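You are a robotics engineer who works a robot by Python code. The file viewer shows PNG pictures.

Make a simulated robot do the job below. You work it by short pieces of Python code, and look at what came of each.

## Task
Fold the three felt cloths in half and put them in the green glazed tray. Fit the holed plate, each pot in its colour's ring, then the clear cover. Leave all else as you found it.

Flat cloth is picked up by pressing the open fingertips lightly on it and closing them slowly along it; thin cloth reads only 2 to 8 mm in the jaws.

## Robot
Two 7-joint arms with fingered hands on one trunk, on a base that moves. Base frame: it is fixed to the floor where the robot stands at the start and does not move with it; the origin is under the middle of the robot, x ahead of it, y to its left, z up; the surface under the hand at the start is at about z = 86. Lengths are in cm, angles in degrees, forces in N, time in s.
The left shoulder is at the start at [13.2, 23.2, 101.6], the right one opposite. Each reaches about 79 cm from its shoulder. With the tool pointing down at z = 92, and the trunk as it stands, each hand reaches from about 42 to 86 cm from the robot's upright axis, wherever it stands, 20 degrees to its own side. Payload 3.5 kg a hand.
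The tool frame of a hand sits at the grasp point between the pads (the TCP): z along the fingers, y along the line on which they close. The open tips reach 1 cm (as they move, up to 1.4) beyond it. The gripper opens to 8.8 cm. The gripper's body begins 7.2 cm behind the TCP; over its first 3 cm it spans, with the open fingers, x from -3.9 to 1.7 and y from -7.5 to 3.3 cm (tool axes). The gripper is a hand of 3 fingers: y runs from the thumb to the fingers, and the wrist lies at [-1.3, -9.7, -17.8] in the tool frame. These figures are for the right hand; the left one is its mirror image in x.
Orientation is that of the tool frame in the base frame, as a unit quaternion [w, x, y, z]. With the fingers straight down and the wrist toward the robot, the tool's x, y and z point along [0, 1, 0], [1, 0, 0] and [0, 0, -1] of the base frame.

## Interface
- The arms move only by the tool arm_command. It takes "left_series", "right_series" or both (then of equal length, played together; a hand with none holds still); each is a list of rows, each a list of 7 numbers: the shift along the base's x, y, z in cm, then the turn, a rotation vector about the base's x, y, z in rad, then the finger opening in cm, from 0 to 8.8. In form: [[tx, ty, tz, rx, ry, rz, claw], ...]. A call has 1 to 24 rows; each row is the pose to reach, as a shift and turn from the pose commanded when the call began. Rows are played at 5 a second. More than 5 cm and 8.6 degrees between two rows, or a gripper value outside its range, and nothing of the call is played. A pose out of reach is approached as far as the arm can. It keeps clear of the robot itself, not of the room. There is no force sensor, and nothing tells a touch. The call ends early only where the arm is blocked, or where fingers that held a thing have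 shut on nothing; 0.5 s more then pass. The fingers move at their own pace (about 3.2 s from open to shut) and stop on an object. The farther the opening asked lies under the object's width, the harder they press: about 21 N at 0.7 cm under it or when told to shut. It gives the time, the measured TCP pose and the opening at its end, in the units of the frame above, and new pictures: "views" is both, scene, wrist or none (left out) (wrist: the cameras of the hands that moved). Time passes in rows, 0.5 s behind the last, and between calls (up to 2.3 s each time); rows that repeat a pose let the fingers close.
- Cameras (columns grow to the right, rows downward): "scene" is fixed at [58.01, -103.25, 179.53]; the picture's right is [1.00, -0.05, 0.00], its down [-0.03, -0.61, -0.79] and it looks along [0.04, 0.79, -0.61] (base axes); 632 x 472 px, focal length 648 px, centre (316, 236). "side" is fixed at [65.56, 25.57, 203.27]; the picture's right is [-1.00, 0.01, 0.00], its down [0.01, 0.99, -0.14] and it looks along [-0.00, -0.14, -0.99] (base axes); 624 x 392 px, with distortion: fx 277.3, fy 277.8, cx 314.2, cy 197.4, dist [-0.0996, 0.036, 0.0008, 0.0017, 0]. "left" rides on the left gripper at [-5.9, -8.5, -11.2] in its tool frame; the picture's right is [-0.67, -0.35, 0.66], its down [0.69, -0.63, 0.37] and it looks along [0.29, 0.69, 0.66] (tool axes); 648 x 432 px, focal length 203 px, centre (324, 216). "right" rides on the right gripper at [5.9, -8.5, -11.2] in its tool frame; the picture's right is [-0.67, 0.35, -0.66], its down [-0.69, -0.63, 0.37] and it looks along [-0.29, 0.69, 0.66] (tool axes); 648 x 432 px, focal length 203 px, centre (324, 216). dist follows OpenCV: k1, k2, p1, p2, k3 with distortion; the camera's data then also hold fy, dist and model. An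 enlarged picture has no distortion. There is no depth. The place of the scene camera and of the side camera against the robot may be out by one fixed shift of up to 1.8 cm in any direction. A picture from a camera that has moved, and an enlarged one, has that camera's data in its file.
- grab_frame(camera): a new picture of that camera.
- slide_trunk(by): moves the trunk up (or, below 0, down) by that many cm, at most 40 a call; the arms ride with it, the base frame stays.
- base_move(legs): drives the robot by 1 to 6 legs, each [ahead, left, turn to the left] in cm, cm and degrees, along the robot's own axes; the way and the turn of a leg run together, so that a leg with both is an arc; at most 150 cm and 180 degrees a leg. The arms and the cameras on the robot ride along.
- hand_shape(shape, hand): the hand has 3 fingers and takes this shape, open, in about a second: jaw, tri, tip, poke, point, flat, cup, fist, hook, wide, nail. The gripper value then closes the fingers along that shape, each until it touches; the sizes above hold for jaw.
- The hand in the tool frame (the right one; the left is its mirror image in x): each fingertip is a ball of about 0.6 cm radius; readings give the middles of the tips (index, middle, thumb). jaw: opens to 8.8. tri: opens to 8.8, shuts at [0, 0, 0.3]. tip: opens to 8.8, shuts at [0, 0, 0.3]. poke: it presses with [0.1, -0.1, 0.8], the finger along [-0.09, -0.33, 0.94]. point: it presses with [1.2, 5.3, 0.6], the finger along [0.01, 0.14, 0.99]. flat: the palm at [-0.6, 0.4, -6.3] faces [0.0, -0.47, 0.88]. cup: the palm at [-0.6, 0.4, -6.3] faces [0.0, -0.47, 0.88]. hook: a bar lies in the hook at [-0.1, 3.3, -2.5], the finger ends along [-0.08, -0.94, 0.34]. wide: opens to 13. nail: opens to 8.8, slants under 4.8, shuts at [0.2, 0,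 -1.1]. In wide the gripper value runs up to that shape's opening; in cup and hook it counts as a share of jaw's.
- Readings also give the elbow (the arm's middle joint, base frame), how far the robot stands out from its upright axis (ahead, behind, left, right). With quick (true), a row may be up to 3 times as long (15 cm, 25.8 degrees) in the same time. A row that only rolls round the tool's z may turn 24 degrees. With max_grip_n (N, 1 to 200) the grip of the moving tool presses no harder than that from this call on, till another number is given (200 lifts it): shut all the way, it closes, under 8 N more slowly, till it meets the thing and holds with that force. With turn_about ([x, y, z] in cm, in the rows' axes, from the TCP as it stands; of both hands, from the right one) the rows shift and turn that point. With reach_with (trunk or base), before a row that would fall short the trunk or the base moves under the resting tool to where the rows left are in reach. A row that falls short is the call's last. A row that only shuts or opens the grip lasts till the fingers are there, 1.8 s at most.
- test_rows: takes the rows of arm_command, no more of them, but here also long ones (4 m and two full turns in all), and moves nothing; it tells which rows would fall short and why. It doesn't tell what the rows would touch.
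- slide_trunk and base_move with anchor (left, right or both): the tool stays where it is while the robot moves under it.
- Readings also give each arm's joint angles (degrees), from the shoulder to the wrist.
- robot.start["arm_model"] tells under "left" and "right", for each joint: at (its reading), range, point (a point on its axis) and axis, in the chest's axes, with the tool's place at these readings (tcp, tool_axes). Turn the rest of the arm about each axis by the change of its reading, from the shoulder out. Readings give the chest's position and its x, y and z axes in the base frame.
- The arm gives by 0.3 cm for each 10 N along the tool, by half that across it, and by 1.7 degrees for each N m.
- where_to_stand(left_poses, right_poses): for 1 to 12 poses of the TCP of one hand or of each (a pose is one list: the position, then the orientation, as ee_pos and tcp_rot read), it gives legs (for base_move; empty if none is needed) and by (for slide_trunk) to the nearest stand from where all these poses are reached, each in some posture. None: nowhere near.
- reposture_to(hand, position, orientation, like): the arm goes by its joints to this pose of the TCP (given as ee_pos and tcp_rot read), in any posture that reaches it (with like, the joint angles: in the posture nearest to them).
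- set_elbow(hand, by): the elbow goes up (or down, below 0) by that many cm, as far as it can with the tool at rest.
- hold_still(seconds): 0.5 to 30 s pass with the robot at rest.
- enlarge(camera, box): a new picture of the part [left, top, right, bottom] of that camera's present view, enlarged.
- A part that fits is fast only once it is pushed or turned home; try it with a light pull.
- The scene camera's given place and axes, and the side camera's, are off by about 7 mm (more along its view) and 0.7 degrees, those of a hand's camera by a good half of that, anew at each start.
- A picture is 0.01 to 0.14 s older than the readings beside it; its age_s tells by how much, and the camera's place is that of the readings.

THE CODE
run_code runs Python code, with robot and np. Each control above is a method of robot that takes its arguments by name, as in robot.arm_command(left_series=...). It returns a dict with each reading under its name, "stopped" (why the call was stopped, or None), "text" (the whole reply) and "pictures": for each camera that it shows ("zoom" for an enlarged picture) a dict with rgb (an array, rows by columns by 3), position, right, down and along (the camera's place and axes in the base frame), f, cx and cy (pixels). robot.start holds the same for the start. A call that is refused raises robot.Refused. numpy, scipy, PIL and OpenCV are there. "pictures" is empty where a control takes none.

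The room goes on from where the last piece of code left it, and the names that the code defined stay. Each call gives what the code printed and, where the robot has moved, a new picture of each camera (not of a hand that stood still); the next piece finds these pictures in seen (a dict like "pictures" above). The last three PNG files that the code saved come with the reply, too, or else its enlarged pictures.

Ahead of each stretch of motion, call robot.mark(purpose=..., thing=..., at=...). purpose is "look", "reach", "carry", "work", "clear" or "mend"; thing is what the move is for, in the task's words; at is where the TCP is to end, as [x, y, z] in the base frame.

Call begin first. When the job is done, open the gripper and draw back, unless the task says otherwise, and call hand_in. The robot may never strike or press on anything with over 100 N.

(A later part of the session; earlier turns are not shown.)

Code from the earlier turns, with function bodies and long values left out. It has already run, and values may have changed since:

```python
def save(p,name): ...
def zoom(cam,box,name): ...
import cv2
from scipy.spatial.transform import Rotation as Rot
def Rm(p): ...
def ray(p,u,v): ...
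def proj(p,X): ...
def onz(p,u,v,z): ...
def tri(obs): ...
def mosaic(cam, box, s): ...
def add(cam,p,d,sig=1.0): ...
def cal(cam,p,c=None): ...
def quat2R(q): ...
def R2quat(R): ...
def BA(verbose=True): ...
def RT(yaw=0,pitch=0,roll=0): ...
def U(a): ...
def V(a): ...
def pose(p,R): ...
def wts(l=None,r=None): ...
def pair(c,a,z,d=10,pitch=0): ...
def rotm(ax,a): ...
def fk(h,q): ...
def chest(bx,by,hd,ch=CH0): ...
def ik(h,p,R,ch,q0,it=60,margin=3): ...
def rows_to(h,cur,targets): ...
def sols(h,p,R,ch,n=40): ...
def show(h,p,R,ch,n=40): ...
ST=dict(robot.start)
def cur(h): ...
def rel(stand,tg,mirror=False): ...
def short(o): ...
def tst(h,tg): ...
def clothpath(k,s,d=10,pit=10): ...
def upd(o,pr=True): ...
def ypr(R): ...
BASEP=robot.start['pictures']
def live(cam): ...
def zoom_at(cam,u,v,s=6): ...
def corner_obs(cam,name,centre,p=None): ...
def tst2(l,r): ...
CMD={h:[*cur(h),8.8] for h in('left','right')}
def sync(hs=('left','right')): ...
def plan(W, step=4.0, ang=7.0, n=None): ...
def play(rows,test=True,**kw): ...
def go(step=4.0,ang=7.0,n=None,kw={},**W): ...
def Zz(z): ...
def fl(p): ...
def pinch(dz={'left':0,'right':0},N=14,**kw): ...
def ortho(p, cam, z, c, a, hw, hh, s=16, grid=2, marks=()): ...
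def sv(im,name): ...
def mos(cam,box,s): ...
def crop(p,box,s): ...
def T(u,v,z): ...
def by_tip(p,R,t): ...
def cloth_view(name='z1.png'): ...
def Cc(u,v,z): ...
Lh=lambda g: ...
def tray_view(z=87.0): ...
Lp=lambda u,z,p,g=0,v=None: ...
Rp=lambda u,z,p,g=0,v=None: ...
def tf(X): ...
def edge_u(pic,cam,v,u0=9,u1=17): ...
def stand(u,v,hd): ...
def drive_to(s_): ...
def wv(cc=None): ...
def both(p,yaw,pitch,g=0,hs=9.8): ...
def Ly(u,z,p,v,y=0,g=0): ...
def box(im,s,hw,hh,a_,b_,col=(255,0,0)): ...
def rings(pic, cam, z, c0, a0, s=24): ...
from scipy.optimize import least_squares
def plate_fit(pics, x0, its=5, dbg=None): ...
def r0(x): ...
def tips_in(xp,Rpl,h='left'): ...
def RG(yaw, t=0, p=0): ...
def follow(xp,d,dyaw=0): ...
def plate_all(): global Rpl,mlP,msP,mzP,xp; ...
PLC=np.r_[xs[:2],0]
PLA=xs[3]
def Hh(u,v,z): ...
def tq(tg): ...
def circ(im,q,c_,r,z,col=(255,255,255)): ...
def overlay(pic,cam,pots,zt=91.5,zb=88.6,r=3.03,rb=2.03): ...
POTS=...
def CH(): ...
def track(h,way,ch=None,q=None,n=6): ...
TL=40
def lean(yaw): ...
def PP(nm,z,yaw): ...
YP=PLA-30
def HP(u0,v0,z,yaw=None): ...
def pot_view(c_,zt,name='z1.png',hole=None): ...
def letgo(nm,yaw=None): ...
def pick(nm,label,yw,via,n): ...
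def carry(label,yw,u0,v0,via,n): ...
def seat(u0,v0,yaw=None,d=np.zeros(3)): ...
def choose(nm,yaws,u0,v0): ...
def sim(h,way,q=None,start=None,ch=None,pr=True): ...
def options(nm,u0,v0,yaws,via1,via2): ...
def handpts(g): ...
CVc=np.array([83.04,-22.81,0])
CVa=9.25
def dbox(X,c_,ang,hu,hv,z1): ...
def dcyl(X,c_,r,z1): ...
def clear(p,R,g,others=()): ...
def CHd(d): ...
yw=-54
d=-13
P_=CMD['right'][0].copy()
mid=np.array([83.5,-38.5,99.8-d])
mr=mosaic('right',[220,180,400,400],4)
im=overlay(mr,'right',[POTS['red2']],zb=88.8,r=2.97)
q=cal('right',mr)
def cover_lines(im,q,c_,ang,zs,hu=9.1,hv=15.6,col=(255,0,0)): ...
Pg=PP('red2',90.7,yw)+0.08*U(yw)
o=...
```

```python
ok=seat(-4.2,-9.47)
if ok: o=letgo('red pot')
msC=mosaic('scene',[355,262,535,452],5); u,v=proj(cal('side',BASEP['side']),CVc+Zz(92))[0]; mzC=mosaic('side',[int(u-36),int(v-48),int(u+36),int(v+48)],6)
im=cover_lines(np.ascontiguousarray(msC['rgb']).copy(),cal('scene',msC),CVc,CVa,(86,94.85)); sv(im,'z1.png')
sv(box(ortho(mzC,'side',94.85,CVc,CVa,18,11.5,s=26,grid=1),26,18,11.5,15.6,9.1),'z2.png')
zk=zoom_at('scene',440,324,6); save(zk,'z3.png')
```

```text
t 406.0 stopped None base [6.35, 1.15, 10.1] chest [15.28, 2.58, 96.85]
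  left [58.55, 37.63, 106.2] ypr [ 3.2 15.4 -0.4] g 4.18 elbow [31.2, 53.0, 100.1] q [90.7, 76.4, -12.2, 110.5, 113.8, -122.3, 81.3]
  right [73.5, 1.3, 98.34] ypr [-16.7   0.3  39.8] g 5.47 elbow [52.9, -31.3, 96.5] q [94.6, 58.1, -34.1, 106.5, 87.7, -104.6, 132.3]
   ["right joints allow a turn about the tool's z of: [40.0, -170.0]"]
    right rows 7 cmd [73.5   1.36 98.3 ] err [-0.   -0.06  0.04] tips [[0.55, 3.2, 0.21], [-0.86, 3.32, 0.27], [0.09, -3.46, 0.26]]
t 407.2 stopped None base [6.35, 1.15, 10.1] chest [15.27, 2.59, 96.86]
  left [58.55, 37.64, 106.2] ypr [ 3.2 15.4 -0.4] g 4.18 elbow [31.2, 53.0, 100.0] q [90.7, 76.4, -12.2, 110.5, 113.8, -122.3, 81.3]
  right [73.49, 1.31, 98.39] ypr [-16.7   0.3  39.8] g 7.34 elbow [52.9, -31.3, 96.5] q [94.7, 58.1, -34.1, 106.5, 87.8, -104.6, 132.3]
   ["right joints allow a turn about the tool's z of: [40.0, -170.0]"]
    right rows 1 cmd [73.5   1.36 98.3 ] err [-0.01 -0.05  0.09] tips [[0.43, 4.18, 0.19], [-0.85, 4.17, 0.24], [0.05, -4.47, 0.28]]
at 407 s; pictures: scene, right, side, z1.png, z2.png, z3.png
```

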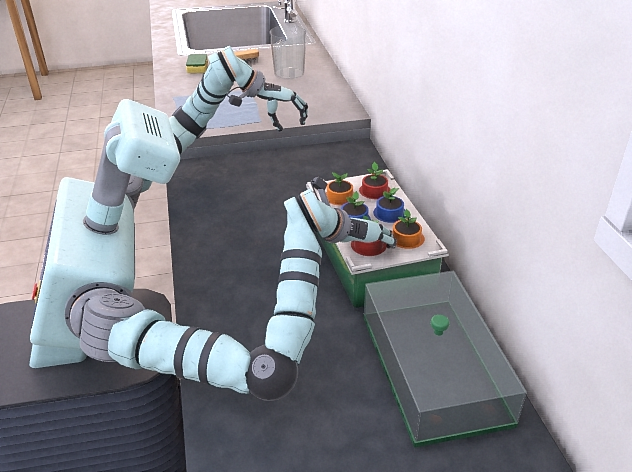

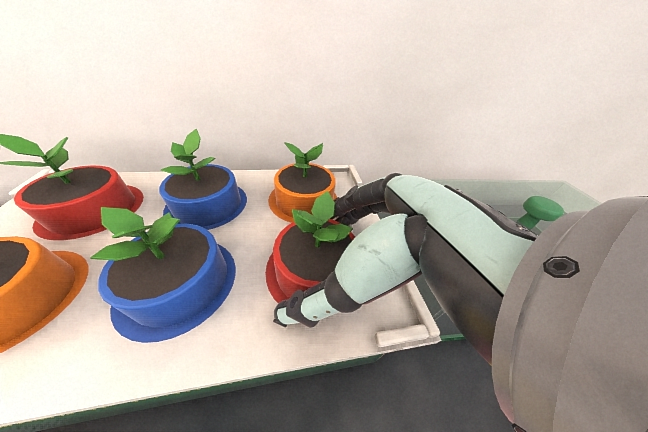

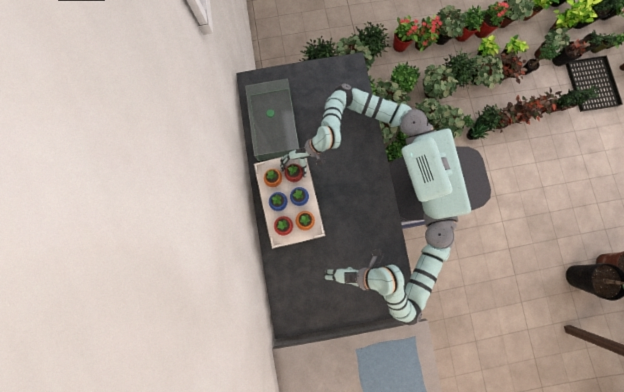

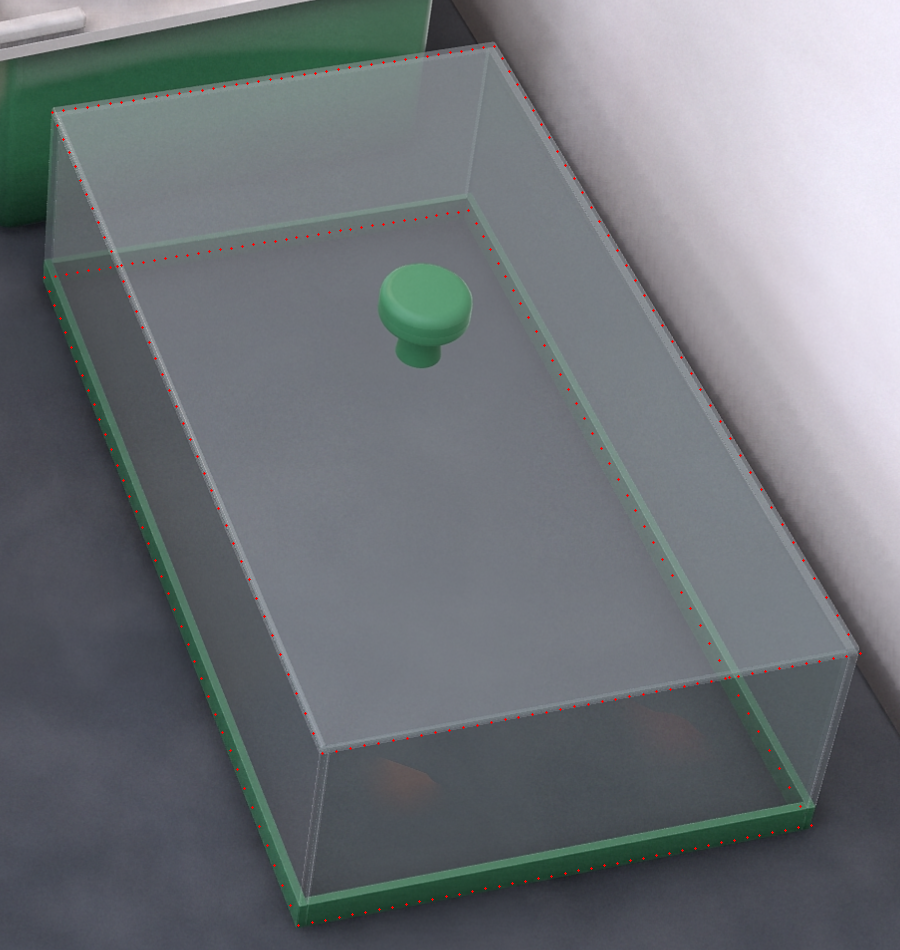

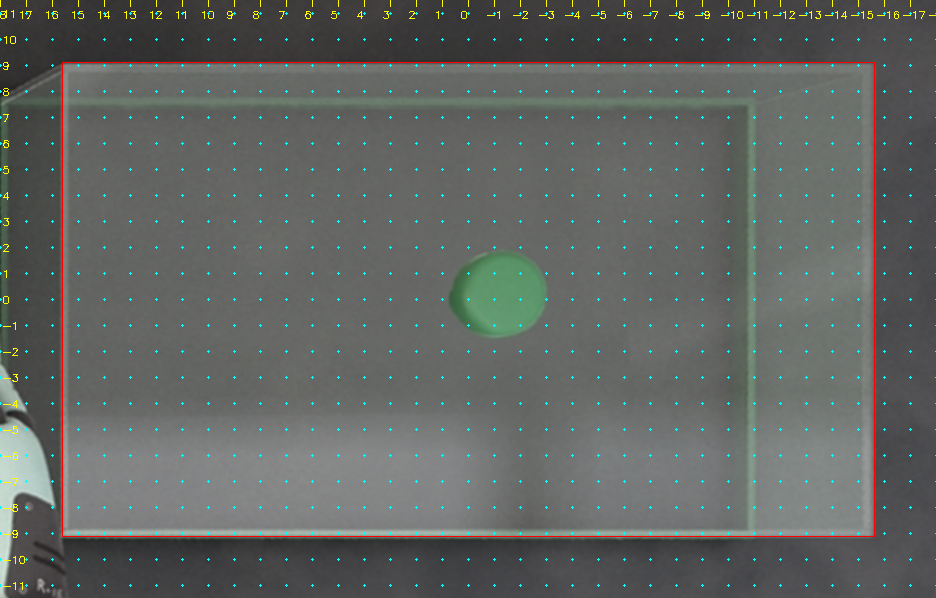

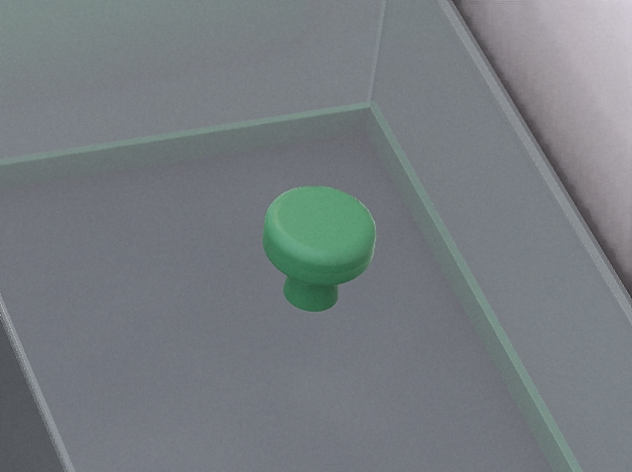

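```python
zr=zoom_at('right',540,212,6); qk,qr=cal('scene',zk),cal('right',zr)
K=np.array([83.03,-22.78])
ims=[]
for pic,q in((zk,qk),(zr,qr)):
    im=np.ascontiguousarray(pic['rgb']).copy()
    circ(im,q,K,1.3,98.05); circ(im,q,K,1.6,97.7,(255,0,0)); circ(im,q,K,1.6,97.1,(255,255,0)); circ(im,q,K,0.8,94.9,(0,255,255)); ims.append(cv2.resize(im,(648,int(im.shape[0]*648/im.shape[1]))))
sv(np.vstack(ims),'z1.png')
mr=mosaic('right',[0,110,360,260],2.5); save(mr,'z2.png'); msP=mosaic('scene',[315,150,435,260],6); save(msP,'z3.png')
p=cur('right')[0]
for t in(15,20,25,30):
    for yw in(-25,-12,0,12):
        Kp=np.r_[K,97.5]
        way=[(p+3*lean(YP)+Zz(5.5),RG(YP,TL),6),(Kp+Zz(6),RG(yw,t),5),(Kp,RG(yw,t),5),(Kp+Zz(10),RG(yw,t),5),(Hh(-1,-27,116.5),RG(yw+2,t),5),(Hh(0,-3,116.5),RG(yw+4,t),5),(Hh(0,0,114),RG(yw+4,t),5),(Hh(0,0,108),RG(yw+4,t),5)]
        r=sim('right',way,pr=False); print(t,yw,r[0].round(0),r[1:],tst('right',way)[:100])
```

```text
15 -25 [ 145.   10.  -42.    5.   79. -113.   95.] (69, np.float64(2.4), 97, 11) every row is in reach
15 -12 [ 127.   29.  -42.   54.   95. -125.  109.] (68, np.float64(0.0), 97, 7) every row is in reach
15 0 [ 125.   30.  -38.   54.   95. -119.   94.] (67, np.float64(0.0), 97, 7) every row is in reach
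15 12 [ 123.   28.  -29.   52.   94. -118.   80.] (66, np.float64(0.6), 97, 11) right hand would fall short: row 5 (row 5: the arm is stretched; short by 1.1 cm and 0.0 degrees; an
20 -25 [ 128.   30.  -46.   57.   96. -128.  127.] (70, np.float64(0.0), 97, 6) every row is in reach
20 -12 [ 125.   32.  -42.   59.   95. -121.  111.] (69, np.float64(0.0), 97, 6) every row is in reach
20 0 [ 123.   33.  -37.   59.   96. -116.   96.] (67, np.float64(0.0), 97, 6) every row is in reach
20 12 [ 141.   18.  -21.    5.   81. -104.   52.] (66, np.float64(3.0), 97, 11) right hand would fall short: row 5 (row 5: the arm is stretched; short by 1.1 cm and 0.0 degrees; an
25 -25 [ 125.   32.  -45.   63.   95. -125.  130.] (71, np.float64(0.0), 97, 5) every row is in reach
25 -12 [ 123.   34.  -41.   64.   95. -117.  113.] (69, np.float64(0.0), 97, 5) every row is in reach
25 0 [ 121.   35.  -36.   62.   96. -112.   97.] (67, np.float64(0.0), 97, 5) every row is in reach
25 12 [ 140.   19.  -17.    5.   81. -103.   52.] (66, np.float64(3.4), 97, 9) right hand would fall short: row 5 (row 5: the arm is stretched; short by 1.7 cm and 0.0 degrees; an
30 -25 [ 123.   35.  -45.   69.   93. -120.  132.] (72, np.float64(0.0), 97, 4) every row is in reach
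30 -12 [ 120.   37.  -40.   69.   93. -113.  115.] (70, np.float64(0.0), 96, 4) every row is in reach
30 0 [ 118.   37.  -35.   66.   96. -108.   99.] (68, np.float64(0.0), 96, 5) every row is in reach
30 12 [ 139.   20.  -14.    5.   82. -102.   52.] (66, np.float64(3.8), 97, 9) right hand would fall short: row 5 (row 5: the arm is stretched; short by 1.1 cm and 0.0 degrees; an
at 407 s; pictures: scene, side, z1.png, z2.png, z3.png
```

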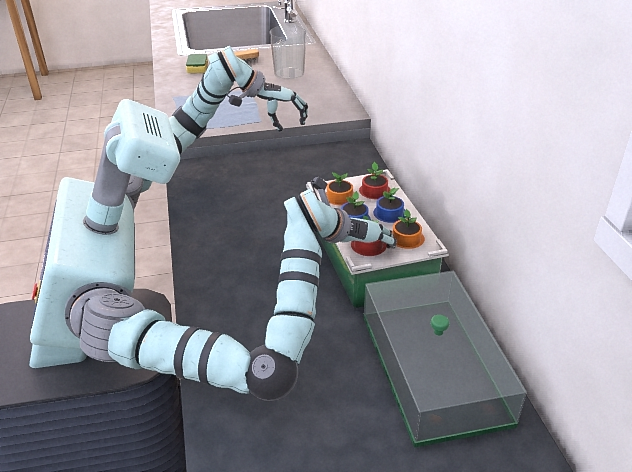

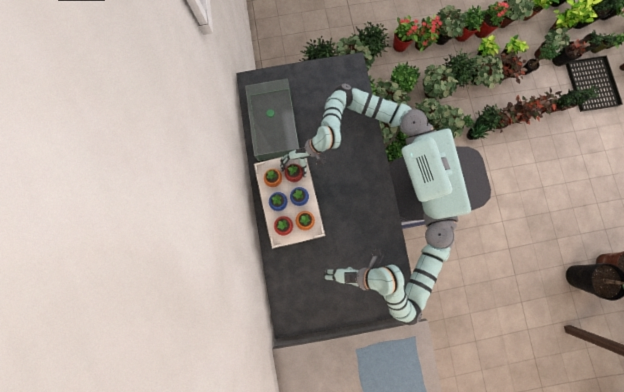

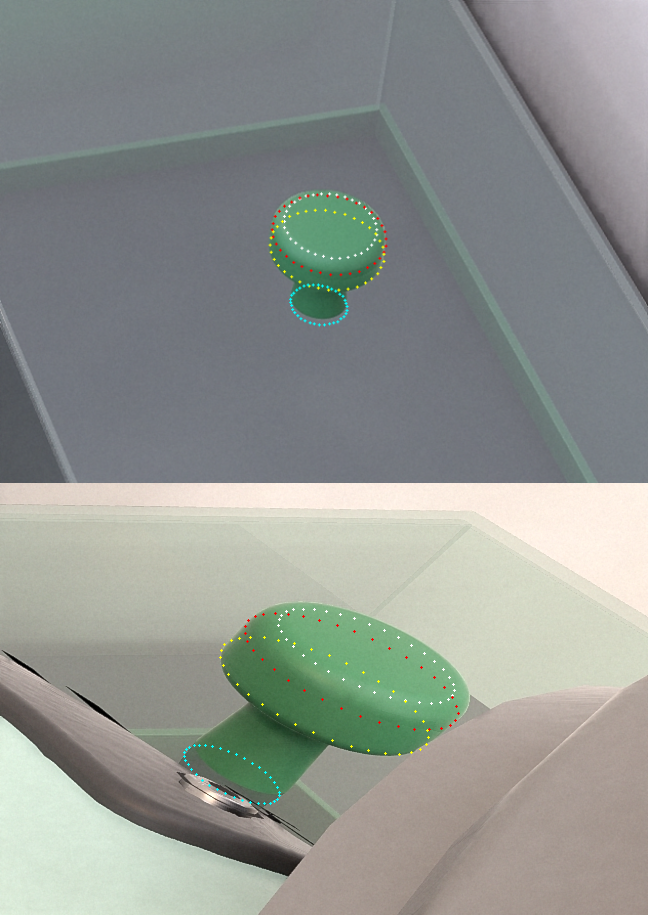

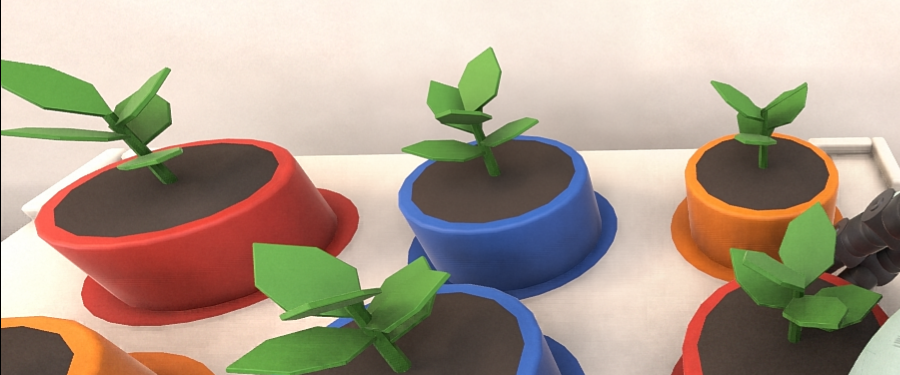

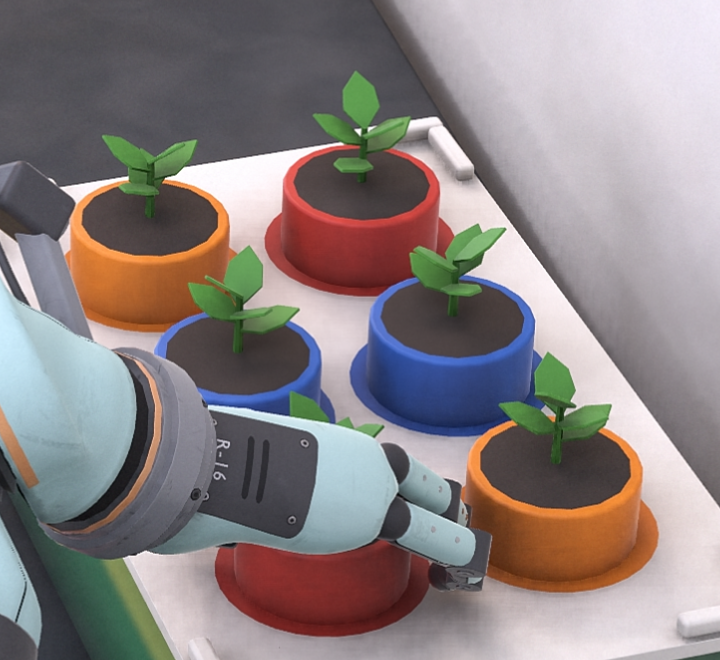

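```python
qr,qs=cal('right',mr),cal('scene',msP)
for nm,ob in [('far blue',[(qr,491,47),(qs,506,229)]),('near blue',[(qr,253,243),(qs,249,246)]),('far red',[(qr,1,60),(qs,356,71)]),('far orange',[(qr,712,81),(qs,548,352)]),('far orange2',[(qr,807,83),(qs,611,405)])]:
    X,e=tri(ob); print(nm,tf(X).round(1),e.round(2))
ky,kt=-10,18; K=np.array([83.02,-22.78,0]); Kp=K+0.08*U(ky)-0.05*lean(ky)+Zz(97.82)
robot.mark(purpose="reach",thing="clear cover, by its knob",at=[float(x) for x in Kp])
sync(['right']); P_=CMD['right'][0].copy()
o=go(right=[(P_+3*lean(YP)+Zz(5.5),RG(YP,TL),7.3),(np.array([79,-15.5,104.3]),RG(-13,27),6.0),(Kp+Zz(3.6),RG(ky,kt),5.2),(Kp,RG(ky,kt),5.0)],n=[3,4,4,3])
zr=zoom_at('right',320,255,4); qr=cal('right',zr); im=np.ascontiguousarray(zr['rgb']).copy()
circ(im,qr,K,1.3,98.15); circ(im,qr,K,1.6,97.85,(255,0,0)); circ(im,qr,K,1.6,97.25,(255,255,0)); sv(im,'z1.png'); save(zoom_at('scene',440,324,6),'z2.png')
p,R=cur('right'); print([(p+R@np.array(t)-K).round(2).tolist() for t in ST['right_fingertips']])
```

```text
far blue [  5.5  -0.8 103.3] [0.07 0.07]
near blue [ -3.3   1.6 102.7] [0.08 0.08]
far red [  4.2  10.8 103.4] [0.04 0.04]
far orange [  4.2  -7.7 102.7] [0.05 0.05]
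far orange2 [  5.1 -11.1 102.4] [0.11 0.11]
t 410.6 stopped None base [6.35, 1.15, 10.1] chest [15.28, 2.54, 96.83]
  left [58.54, 37.58, 106.24] ypr [ 3.2 15.4 -0.4] g 4.18 elbow [31.3, 53.0, 100.0] q [90.8, 76.4, -12.2, 110.5, 113.8, -122.3, 81.3]
  right [83.06, -22.76, 97.78] ypr [-9.9  0.1 18.1] g 5.11 elbow [50.1, -36.4, 97.9] q [91.1, 68.8, -22.8, 72.2, 98.0, -106.2, 74.8]
   ["right joints allow a turn about the tool's z of: [70.0, -70.0]"]
    right rows 14 cmd [ 83.11 -22.74  97.82] err [-0.05 -0.02 -0.04] tips [[0.51, 3.17, 0.42], [-0.9, 3.11, 0.26], [0.04, -3.25, 0.16]]
[[3.27, 0.08, 97.54], [2.97, -1.28, 97.26], [-3.15, 0.66, 97.64]]
at 411 s; pictures: scene, right, side, z1.png, z2.png
```

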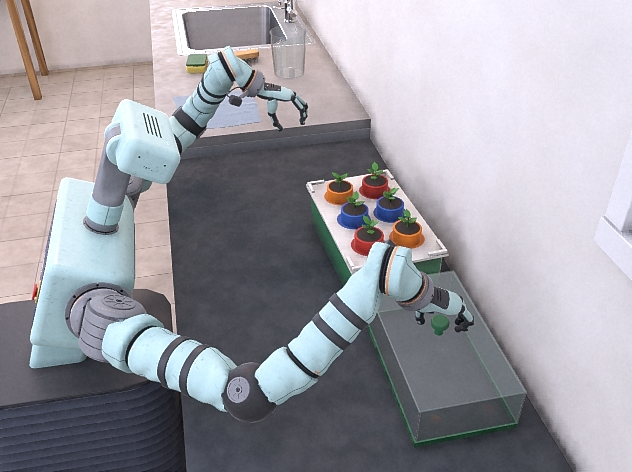

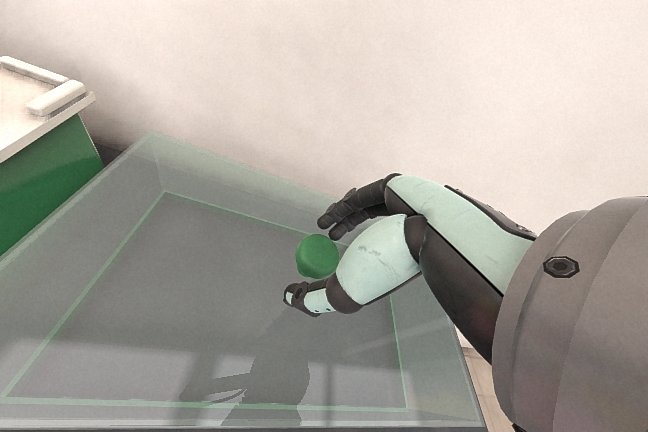

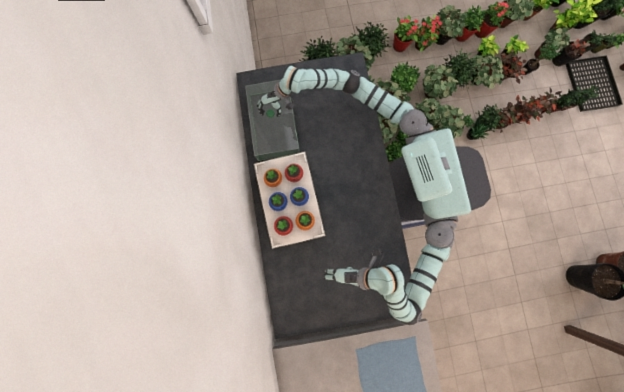

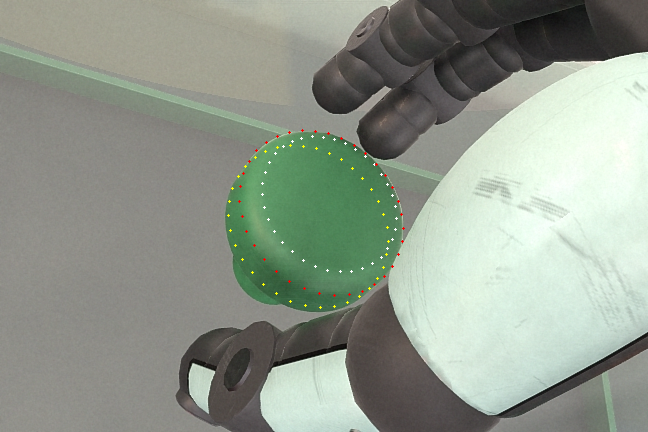

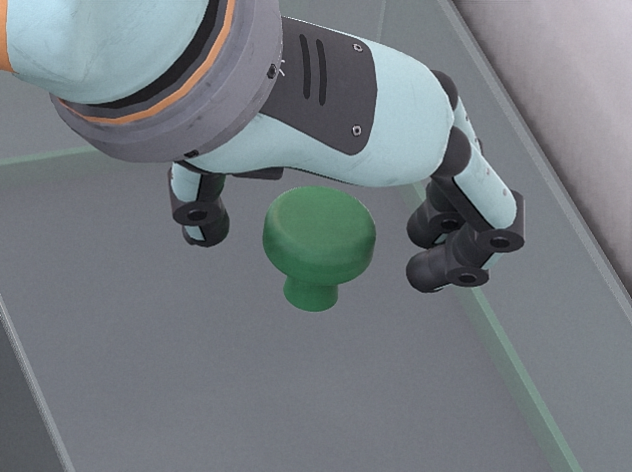

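```python
sync(['right'])
o=go(right=[(Kp,RG(ky,kt),0)],n=[1],kw=dict(max_grip_n=10))
if o and not o['stopped']:
    robot.mark(purpose="carry",thing="clear cover onto the plate",at=[float(x) for x in Hh(0,0,108.2)])
    o=go(right=[(Kp+Zz(3),RG(ky,kt),0)],n=[5])
def Rc_(x): return (Rot.from_euler('z',x[3],degrees=True)*Rot.from_euler('y',-x[4],degrees=True)*Rot.from_euler('x',x[5],degrees=True)).as_matrix()
def cover_draw(pic,cam,x,hs=(0,8.9)):
    # x: middle of the knob's cap (11.55 over the lower edge), yaw, pitch, roll
    im=np.ascontiguousarray(pic['rgb']).copy(); q=cal(cam,pic); R=Rc_(x)
    for h in hs:
        C=[x[:3]+R@np.array([a_,b_,h-11.55]) for a_,b_ in((9.1,15.6),(9.1,-15.6),(-9.1,-15.6),(-9.1,15.6),(9.1,15.6))]
        for i in range(4):
            X=np.linspace(C[i],C[i+1],30); X=X[((X-q['position'])@q['along'])>1]
            if len(X):
                for a_ in proj(q,X): cv2.circle(im,(int(a_[0]),int(a_[1])),1,(255,0,0),-1)
    return im
xc=np.r_[K[:2],97.55+3,CVa,0,0]
msC=mosaic('scene',[355,250,540,450],5); mrC=mosaic('right',[0,100,520,432],2); u,v=proj(cal('side',BASEP['side']),CVc+Zz(94))[0]; mzC=mosaic('side',[int(u-36),int(v-48),int(u+36),int(v+48)],6)
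sv(cover_draw(msC,'scene',xc),'z1.png'); sv(cover_draw(mrC,'right',xc),'z2.png'); sv(cover_draw(mzC,'side',xc),'z3.png')
```

```text
t 412.1 stopped None base [6.35, 1.15, 10.1] chest [15.32, 2.53, 96.82]
  left [58.56, 37.57, 106.21] ypr [ 3.2 15.4 -0.4] g 4.18 elbow [31.3, 53.0, 100.0] q [90.8, 76.4, -12.2, 110.5, 113.9, -122.3, 81.3]
  right [83.14, -22.64, 97.8] ypr [-9.8  0.  18.1] g 2.45 elbow [50.2, -36.3, 98.0] q [91.3, 68.6, -23.0, 72.1, 97.9, -106.3, 74.9]
   ["right joints allow a turn about the tool's z of: [70.0, -70.0]"]
    right rows 1 cmd [ 83.11 -22.74  97.82] err [ 0.03  0.1  -0.02] tips [[0.58, 1.72, 0.4], [-0.96, 1.83, 0.41], [-0.04, -2.17, 0.31]]
t 413.5 stopped None base [6.35, 1.15, 10.1] chest [15.34, 2.53, 96.82]
  left [58.56, 37.57, 106.23] ypr [ 3.2 15.4 -0.4] g 4.18 elbow [31.2, 53.0, 100.1] q [90.8, 76.4, -12.2, 110.6, 113.9, -122.4, 81.3]
  right [83.16, -22.65, 100.9] ypr [-10.1  -0.2  18. ] g 2.09 elbow [50.7, -35.2, 99.9] q [97.4, 67.7, -24.2, 67.7, 99.4, -110.6, 75.3]
   ["right joints allow a turn about the tool's z of: [70.0, -70.0]"]
    right rows 5 cmd [ 83.11 -22.74 100.82] err [0.05 0.09 0.08] tips [[0.51, 1.57, 0.42], [-0.96, 1.83, 0.41], [-0.05, -1.95, 0.28]]
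at 414 s; pictures: scene, right, side, z1.png, z2.png, z3.png
```

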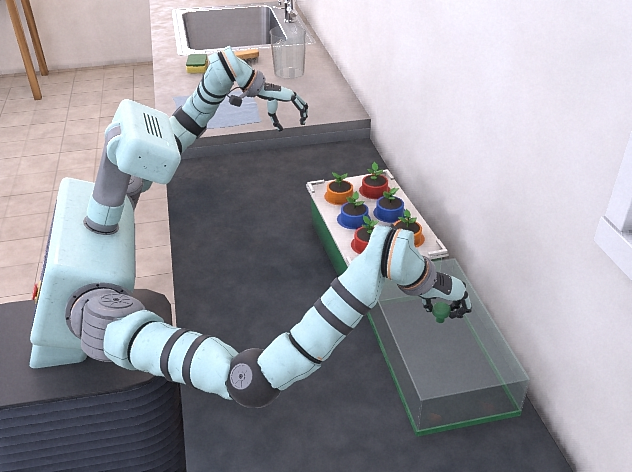

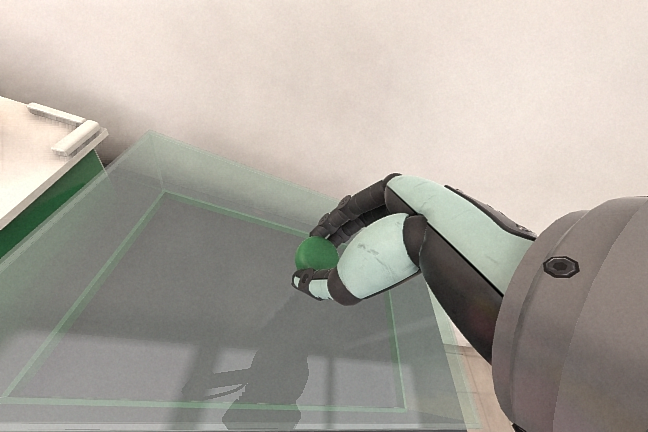

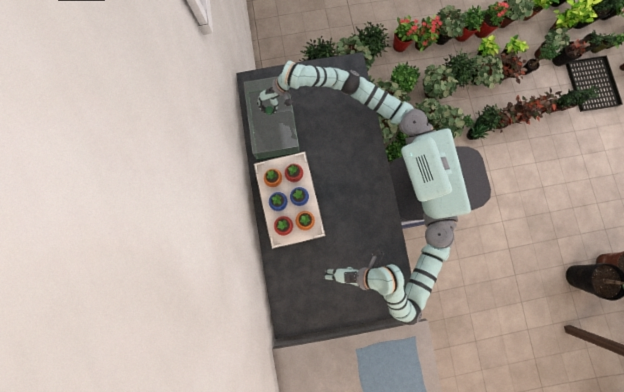

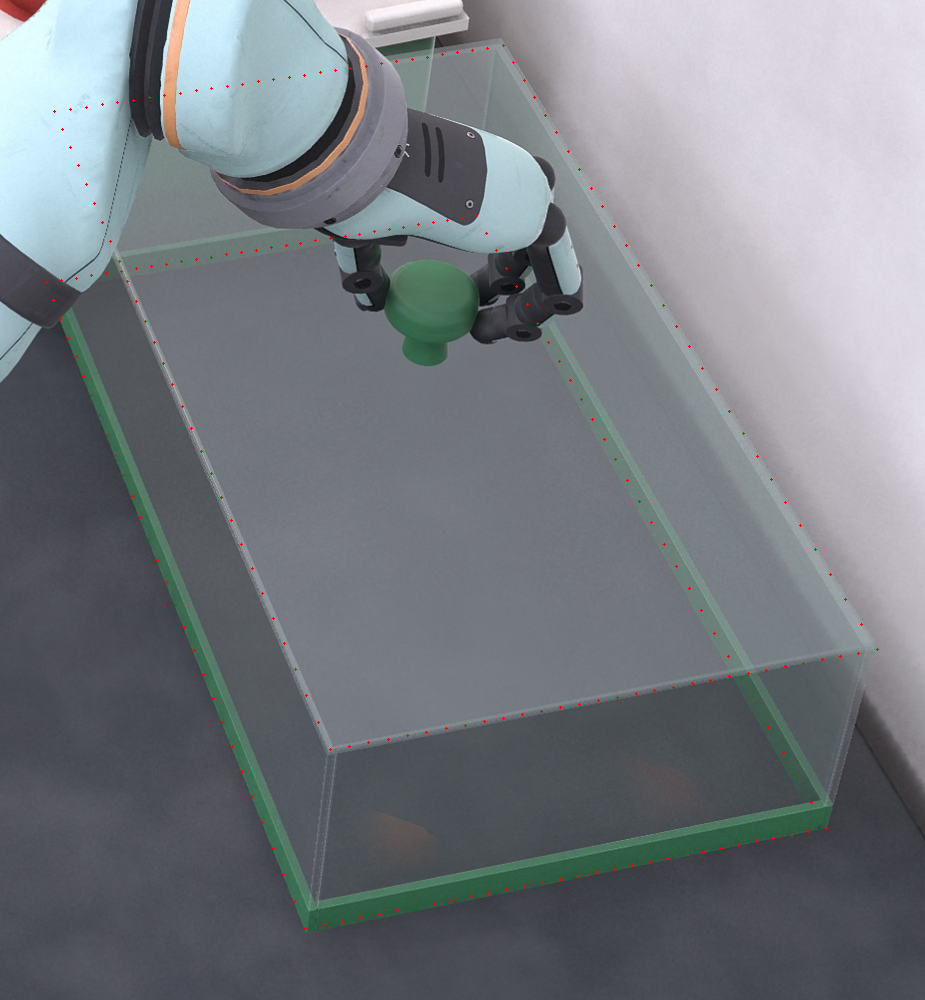

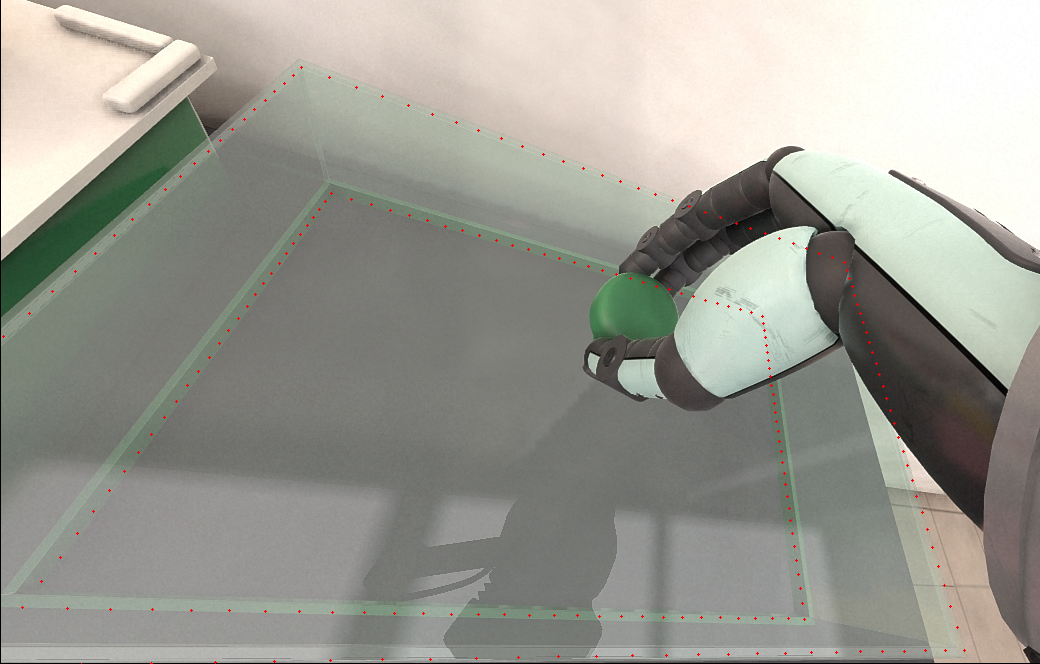

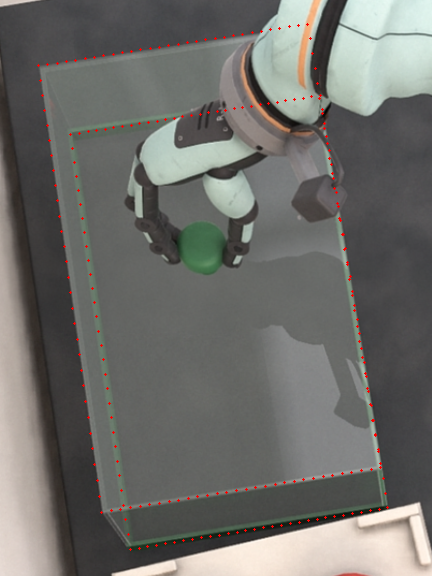

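```python
sync(['right']); off=np.array([0.14,0.1,0]); ky2=ky+(PLA-CVa)
P_=CMD['right'][0].copy()
W=[(P_+Zz(10)+[-0.4,0.3,0],RG(ky+0.8,kt),0),(Hh(-0.3,-29,116.2)+off,RG(ky+2.5,kt),0),(Hh(0,-4,116.4)+off,RG(ky2,kt),0),(Hh(0,0,114.6)+off,RG(ky2,kt),0),(Hh(0,0,111.3)+off,RG(ky2,kt),0)]
o=go(right=W,n=[5,4,8,3,3])
p,R=cur('right'); xc=np.r_[p-off-Zz(0.3),PLA,0,0]
def cover_pics():
    global msC,mzC,mlC,mrC
    msC=mosaic('scene',[295,110,470,290],5); mzC=mosaic('side',[240,138,338,260],6); mlC=mosaic('left',[360,0,648,260],3); mrC=mosaic('right',[0,100,520,432],2)
def cover_show(xc):
    sv(cover_draw(msC,'scene',xc),'z1.png'); sv(cover_draw(mzC,'side',xc),'z2.png'); sv(cover_draw(mlC,'left',xc),'z3.png')
cover_pics(); cover_show(xc)
```

```text
t 418.6 stopped None base [6.35, 1.16, 10.1] chest [15.34, 2.67, 96.82]
  left [58.54, 37.71, 106.19] ypr [ 3.2 15.4 -0.4] g 4.18 elbow [31.2, 53.0, 100.1] q [90.8, 76.5, -12.2, 110.6, 113.9, -122.4, 81.4]
  right [75.44, 11.99, 111.29] ypr [-5.8  0.1 18. ] g 2.09 elbow [51.9, -11.7, 109.3] q [130.4, 27.5, -36.2, 49.2, 92.7, -124.5, 104.5]
   ["right joints allow a turn about the tool's z of: [20.0, -80.0]"]
    right rows 23 cmd [ 75.39  11.79 111.3 ] err [ 0.05  0.2  -0.01] tips [[0.56, 1.25, 0.38], [-0.96, 1.84, 0.44], [-0.01, -1.9, 0.19]]
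at 419 s; pictures: scene, right, side, z1.png, z2.png, z3.png
```

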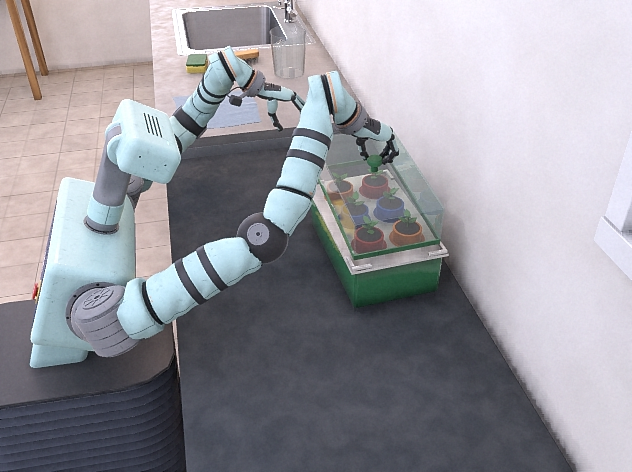

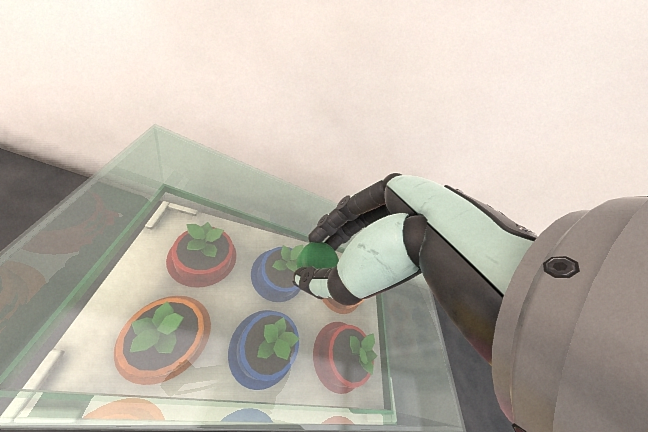

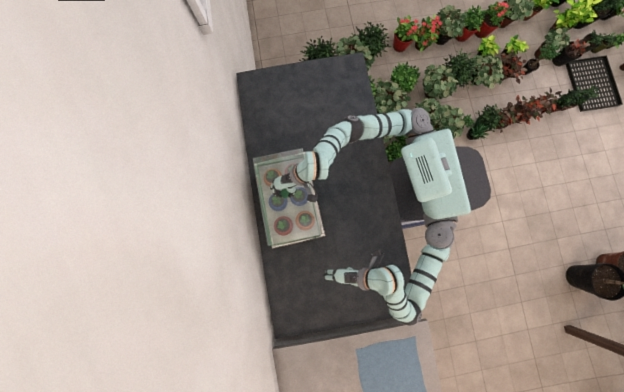

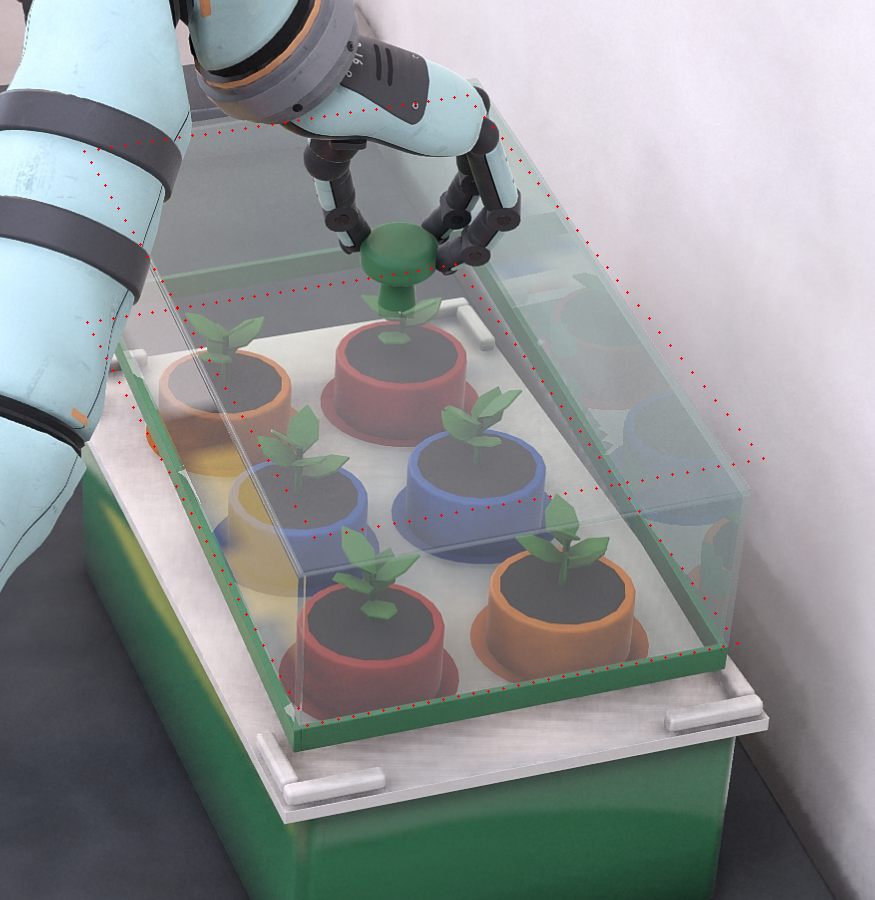

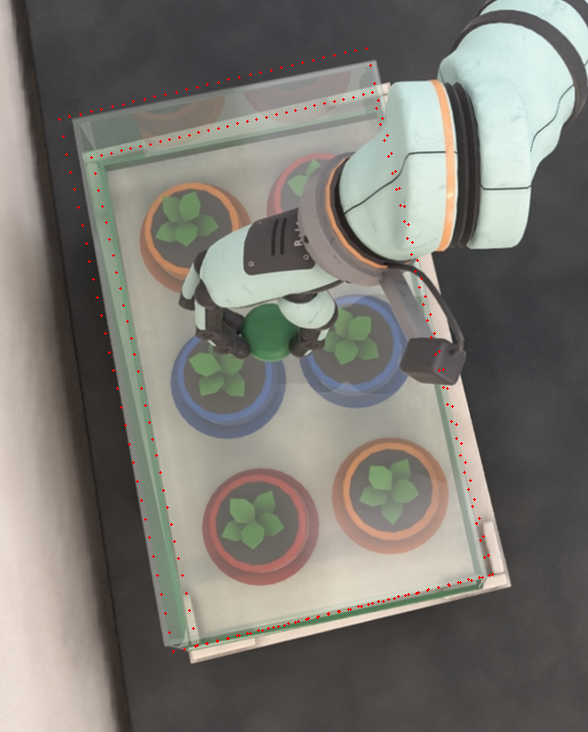

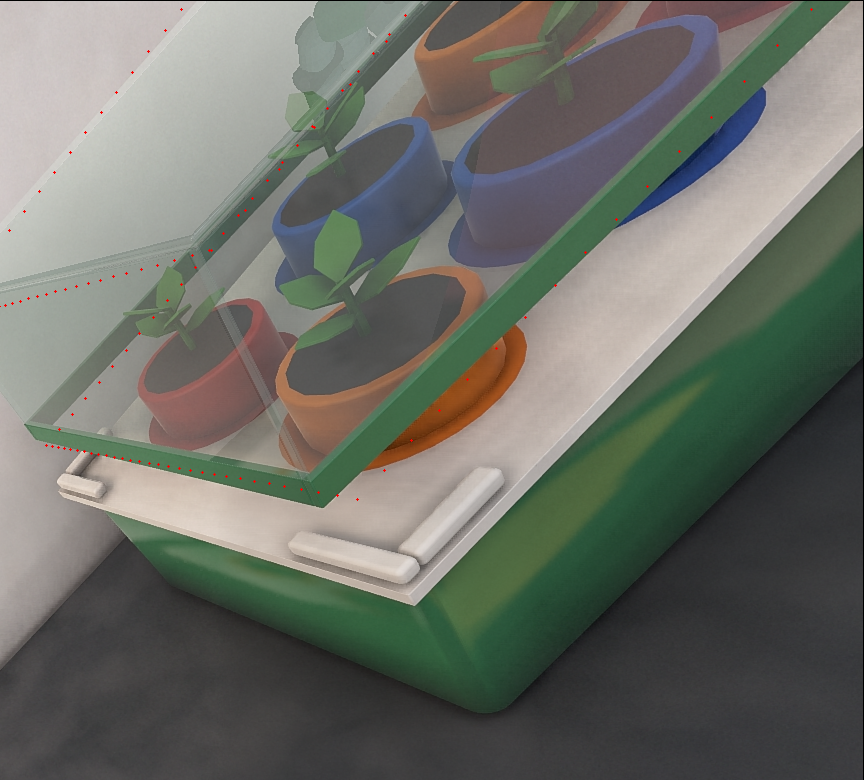

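```python
CN={'nr':(-9.1,-15.6),'fr':(9.1,-15.6),'nl':(-9.1,15.6),'fl':(9.1,15.6)}
def cover_fit(obs,x0):
    def res(x):
        R=Rc_(x); out=[]
        for q,cn,h,px in obs:
            X=x[:3]+R@np.array([*CN[cn],h-11.55]); dist=(X-q['position'])@q['along']; out+=list((proj(q,X)[0]-px)*dist/q['f'])
        return np.array(out)
    r=least_squares(res,x0); x=r.x; R=Rc_(x); print('cover',x.round(2),'res',np.abs(r.fun).max().round(2))
    for cn in CN:
        X=x[:3]+R@np.array([*CN[cn],-11.55]); d=X-PLC; print('  ',cn,'u %.2f v %.2f z %.2f'%(d@U(PLA),d@V(PLA),X[2]))
    return x
qs,qz,ql=cal('scene',msC),cal('side',mzC),cal('left',mlC)
obs=[(qs,'nr',0,(297,750)),(qs,'fr',0,(727,668)),(qs,'nr',9,(303,570)),(qs,'fr',9,(748,490)),(qs,'fl',9,(473,78)),(qz,'fr',9,(74,117)),(qz,'nr',9,(377,61)),(qz,'fl',9,(166,645)),(ql,'nl',0,(324,507)),(ql,'fl',0,(37,439))]
xc=cover_fit(obs,xc); cover_show(xc); print(cur('right')[0]-xc[:3])
p,R=cur('right'); print([(Rc_(xc).T@(p+R@np.array(t)-xc[:3])).round(2).tolist() for t in ST['right_fingertips']])
```

```text
cover [ 75.13  11.58 110.48  11.87   1.48   3.6 ] res 0.24
   nr u -9.28 v -14.71 z 97.74
   fr u 8.91 v -15.15 z 98.21
   nl u -8.58 v 16.42 z 99.70
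   fl u 9.61 v 15.98 z 100.17
[0.31 0.41 0.81]
[[1.8, 0.61, 0.54], [1.91, -0.96, 0.11], [-1.39, 1.0, 0.6]]
at 419 s; pictures: z1.png, z2.png, z3.png
```

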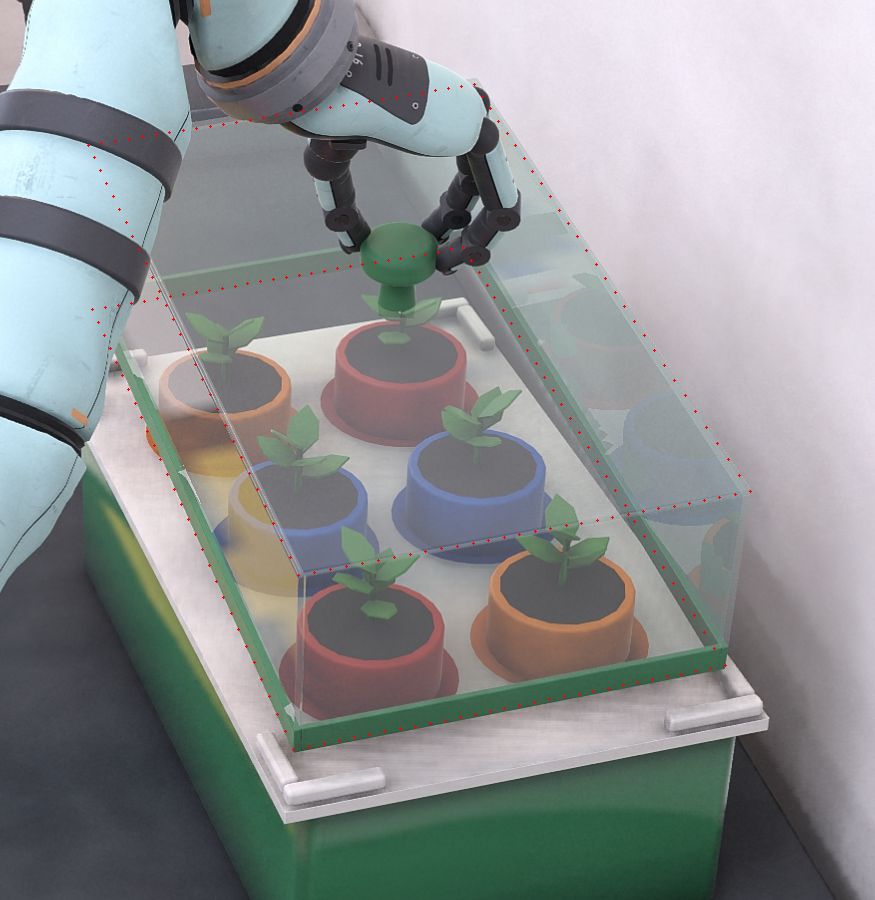

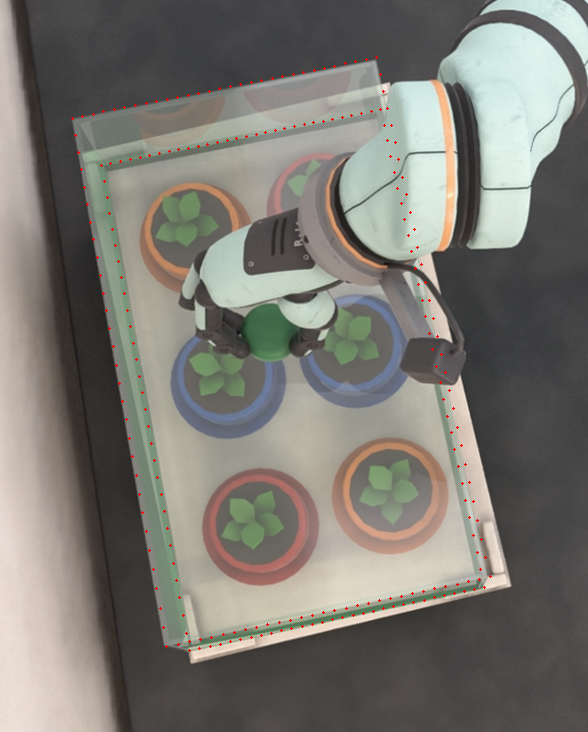

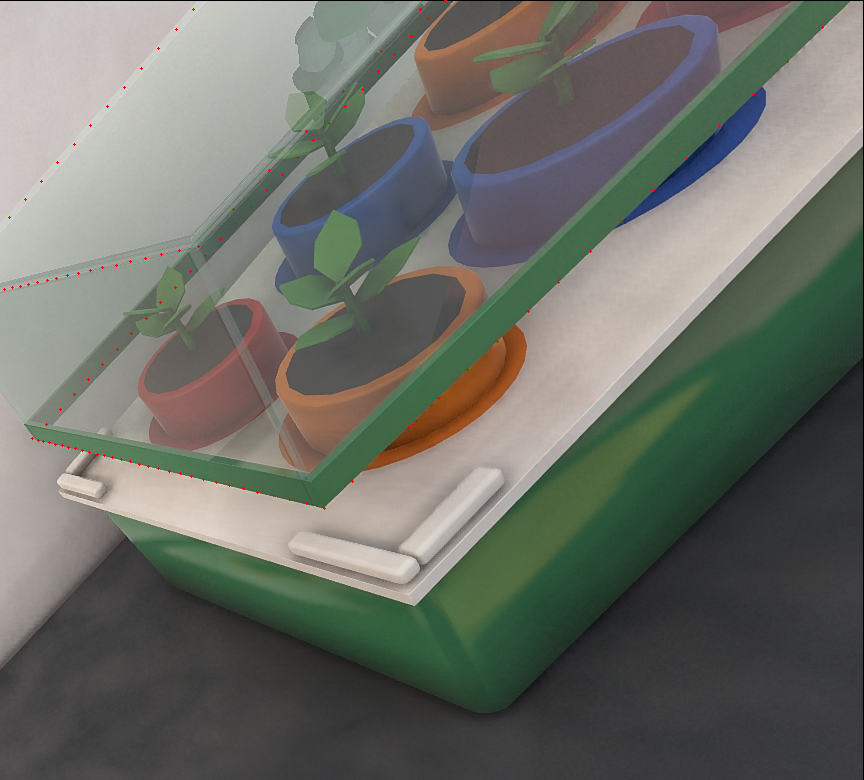

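```python
sync(['right']); p,R=cur('right'); dR=Rc_([0,0,0,PLA,0,0])@Rc_(xc).T
tgtK=Hh(0,-0.17,107.97); Pn=tgtK+dR@(p-xc[:3]); Rn=dR@R; print(Pn,ypr(Rn))
robot.mark(purpose="work",thing="clear cover into the plate's corner guides",at=[float(x) for x in Pn])
o=go(right=[(Pn+Zz(1.7),Rn,0),(Pn-Zz(0.15),Rn,0)],n=[2,4])
xc=np.r_[tgtK,PLA,0,0]; cover_pics(); cover_show(xc)
```

```text
[ 75.61  12.   108.75] [-4.51 -0.17 14.14]
t 420.3 stopped None base [6.35, 1.16, 10.1] chest [15.23, 2.66, 96.85]
  left [58.48, 37.7, 106.21] ypr [ 3.2 15.5 -0.4] g 4.18 elbow [31.3, 53.0, 100.1] q [90.7, 76.4, -12.2, 110.6, 113.8, -122.3, 81.3]
  right [75.52, 11.9, 108.79] ypr [-5.  -0.2 14.1] g 2.12 elbow [52.4, -11.6, 108.1] q [128.2, 27.0, -37.4, 50.8, 92.9, -126.2, 104.0]
   ["right joints allow a turn about the tool's z of: [20.0, -80.0]"]
    right rows 6 cmd [ 75.61  12.   108.6 ] err [-0.09 -0.1   0.19] tips [[0.59, 1.29, 0.35], [-0.85, 1.72, 0.42], [-0.01, -1.9, 0.19]]
at 420 s; pictures: scene, right, side, z1.png, z2.png, z3.png
```

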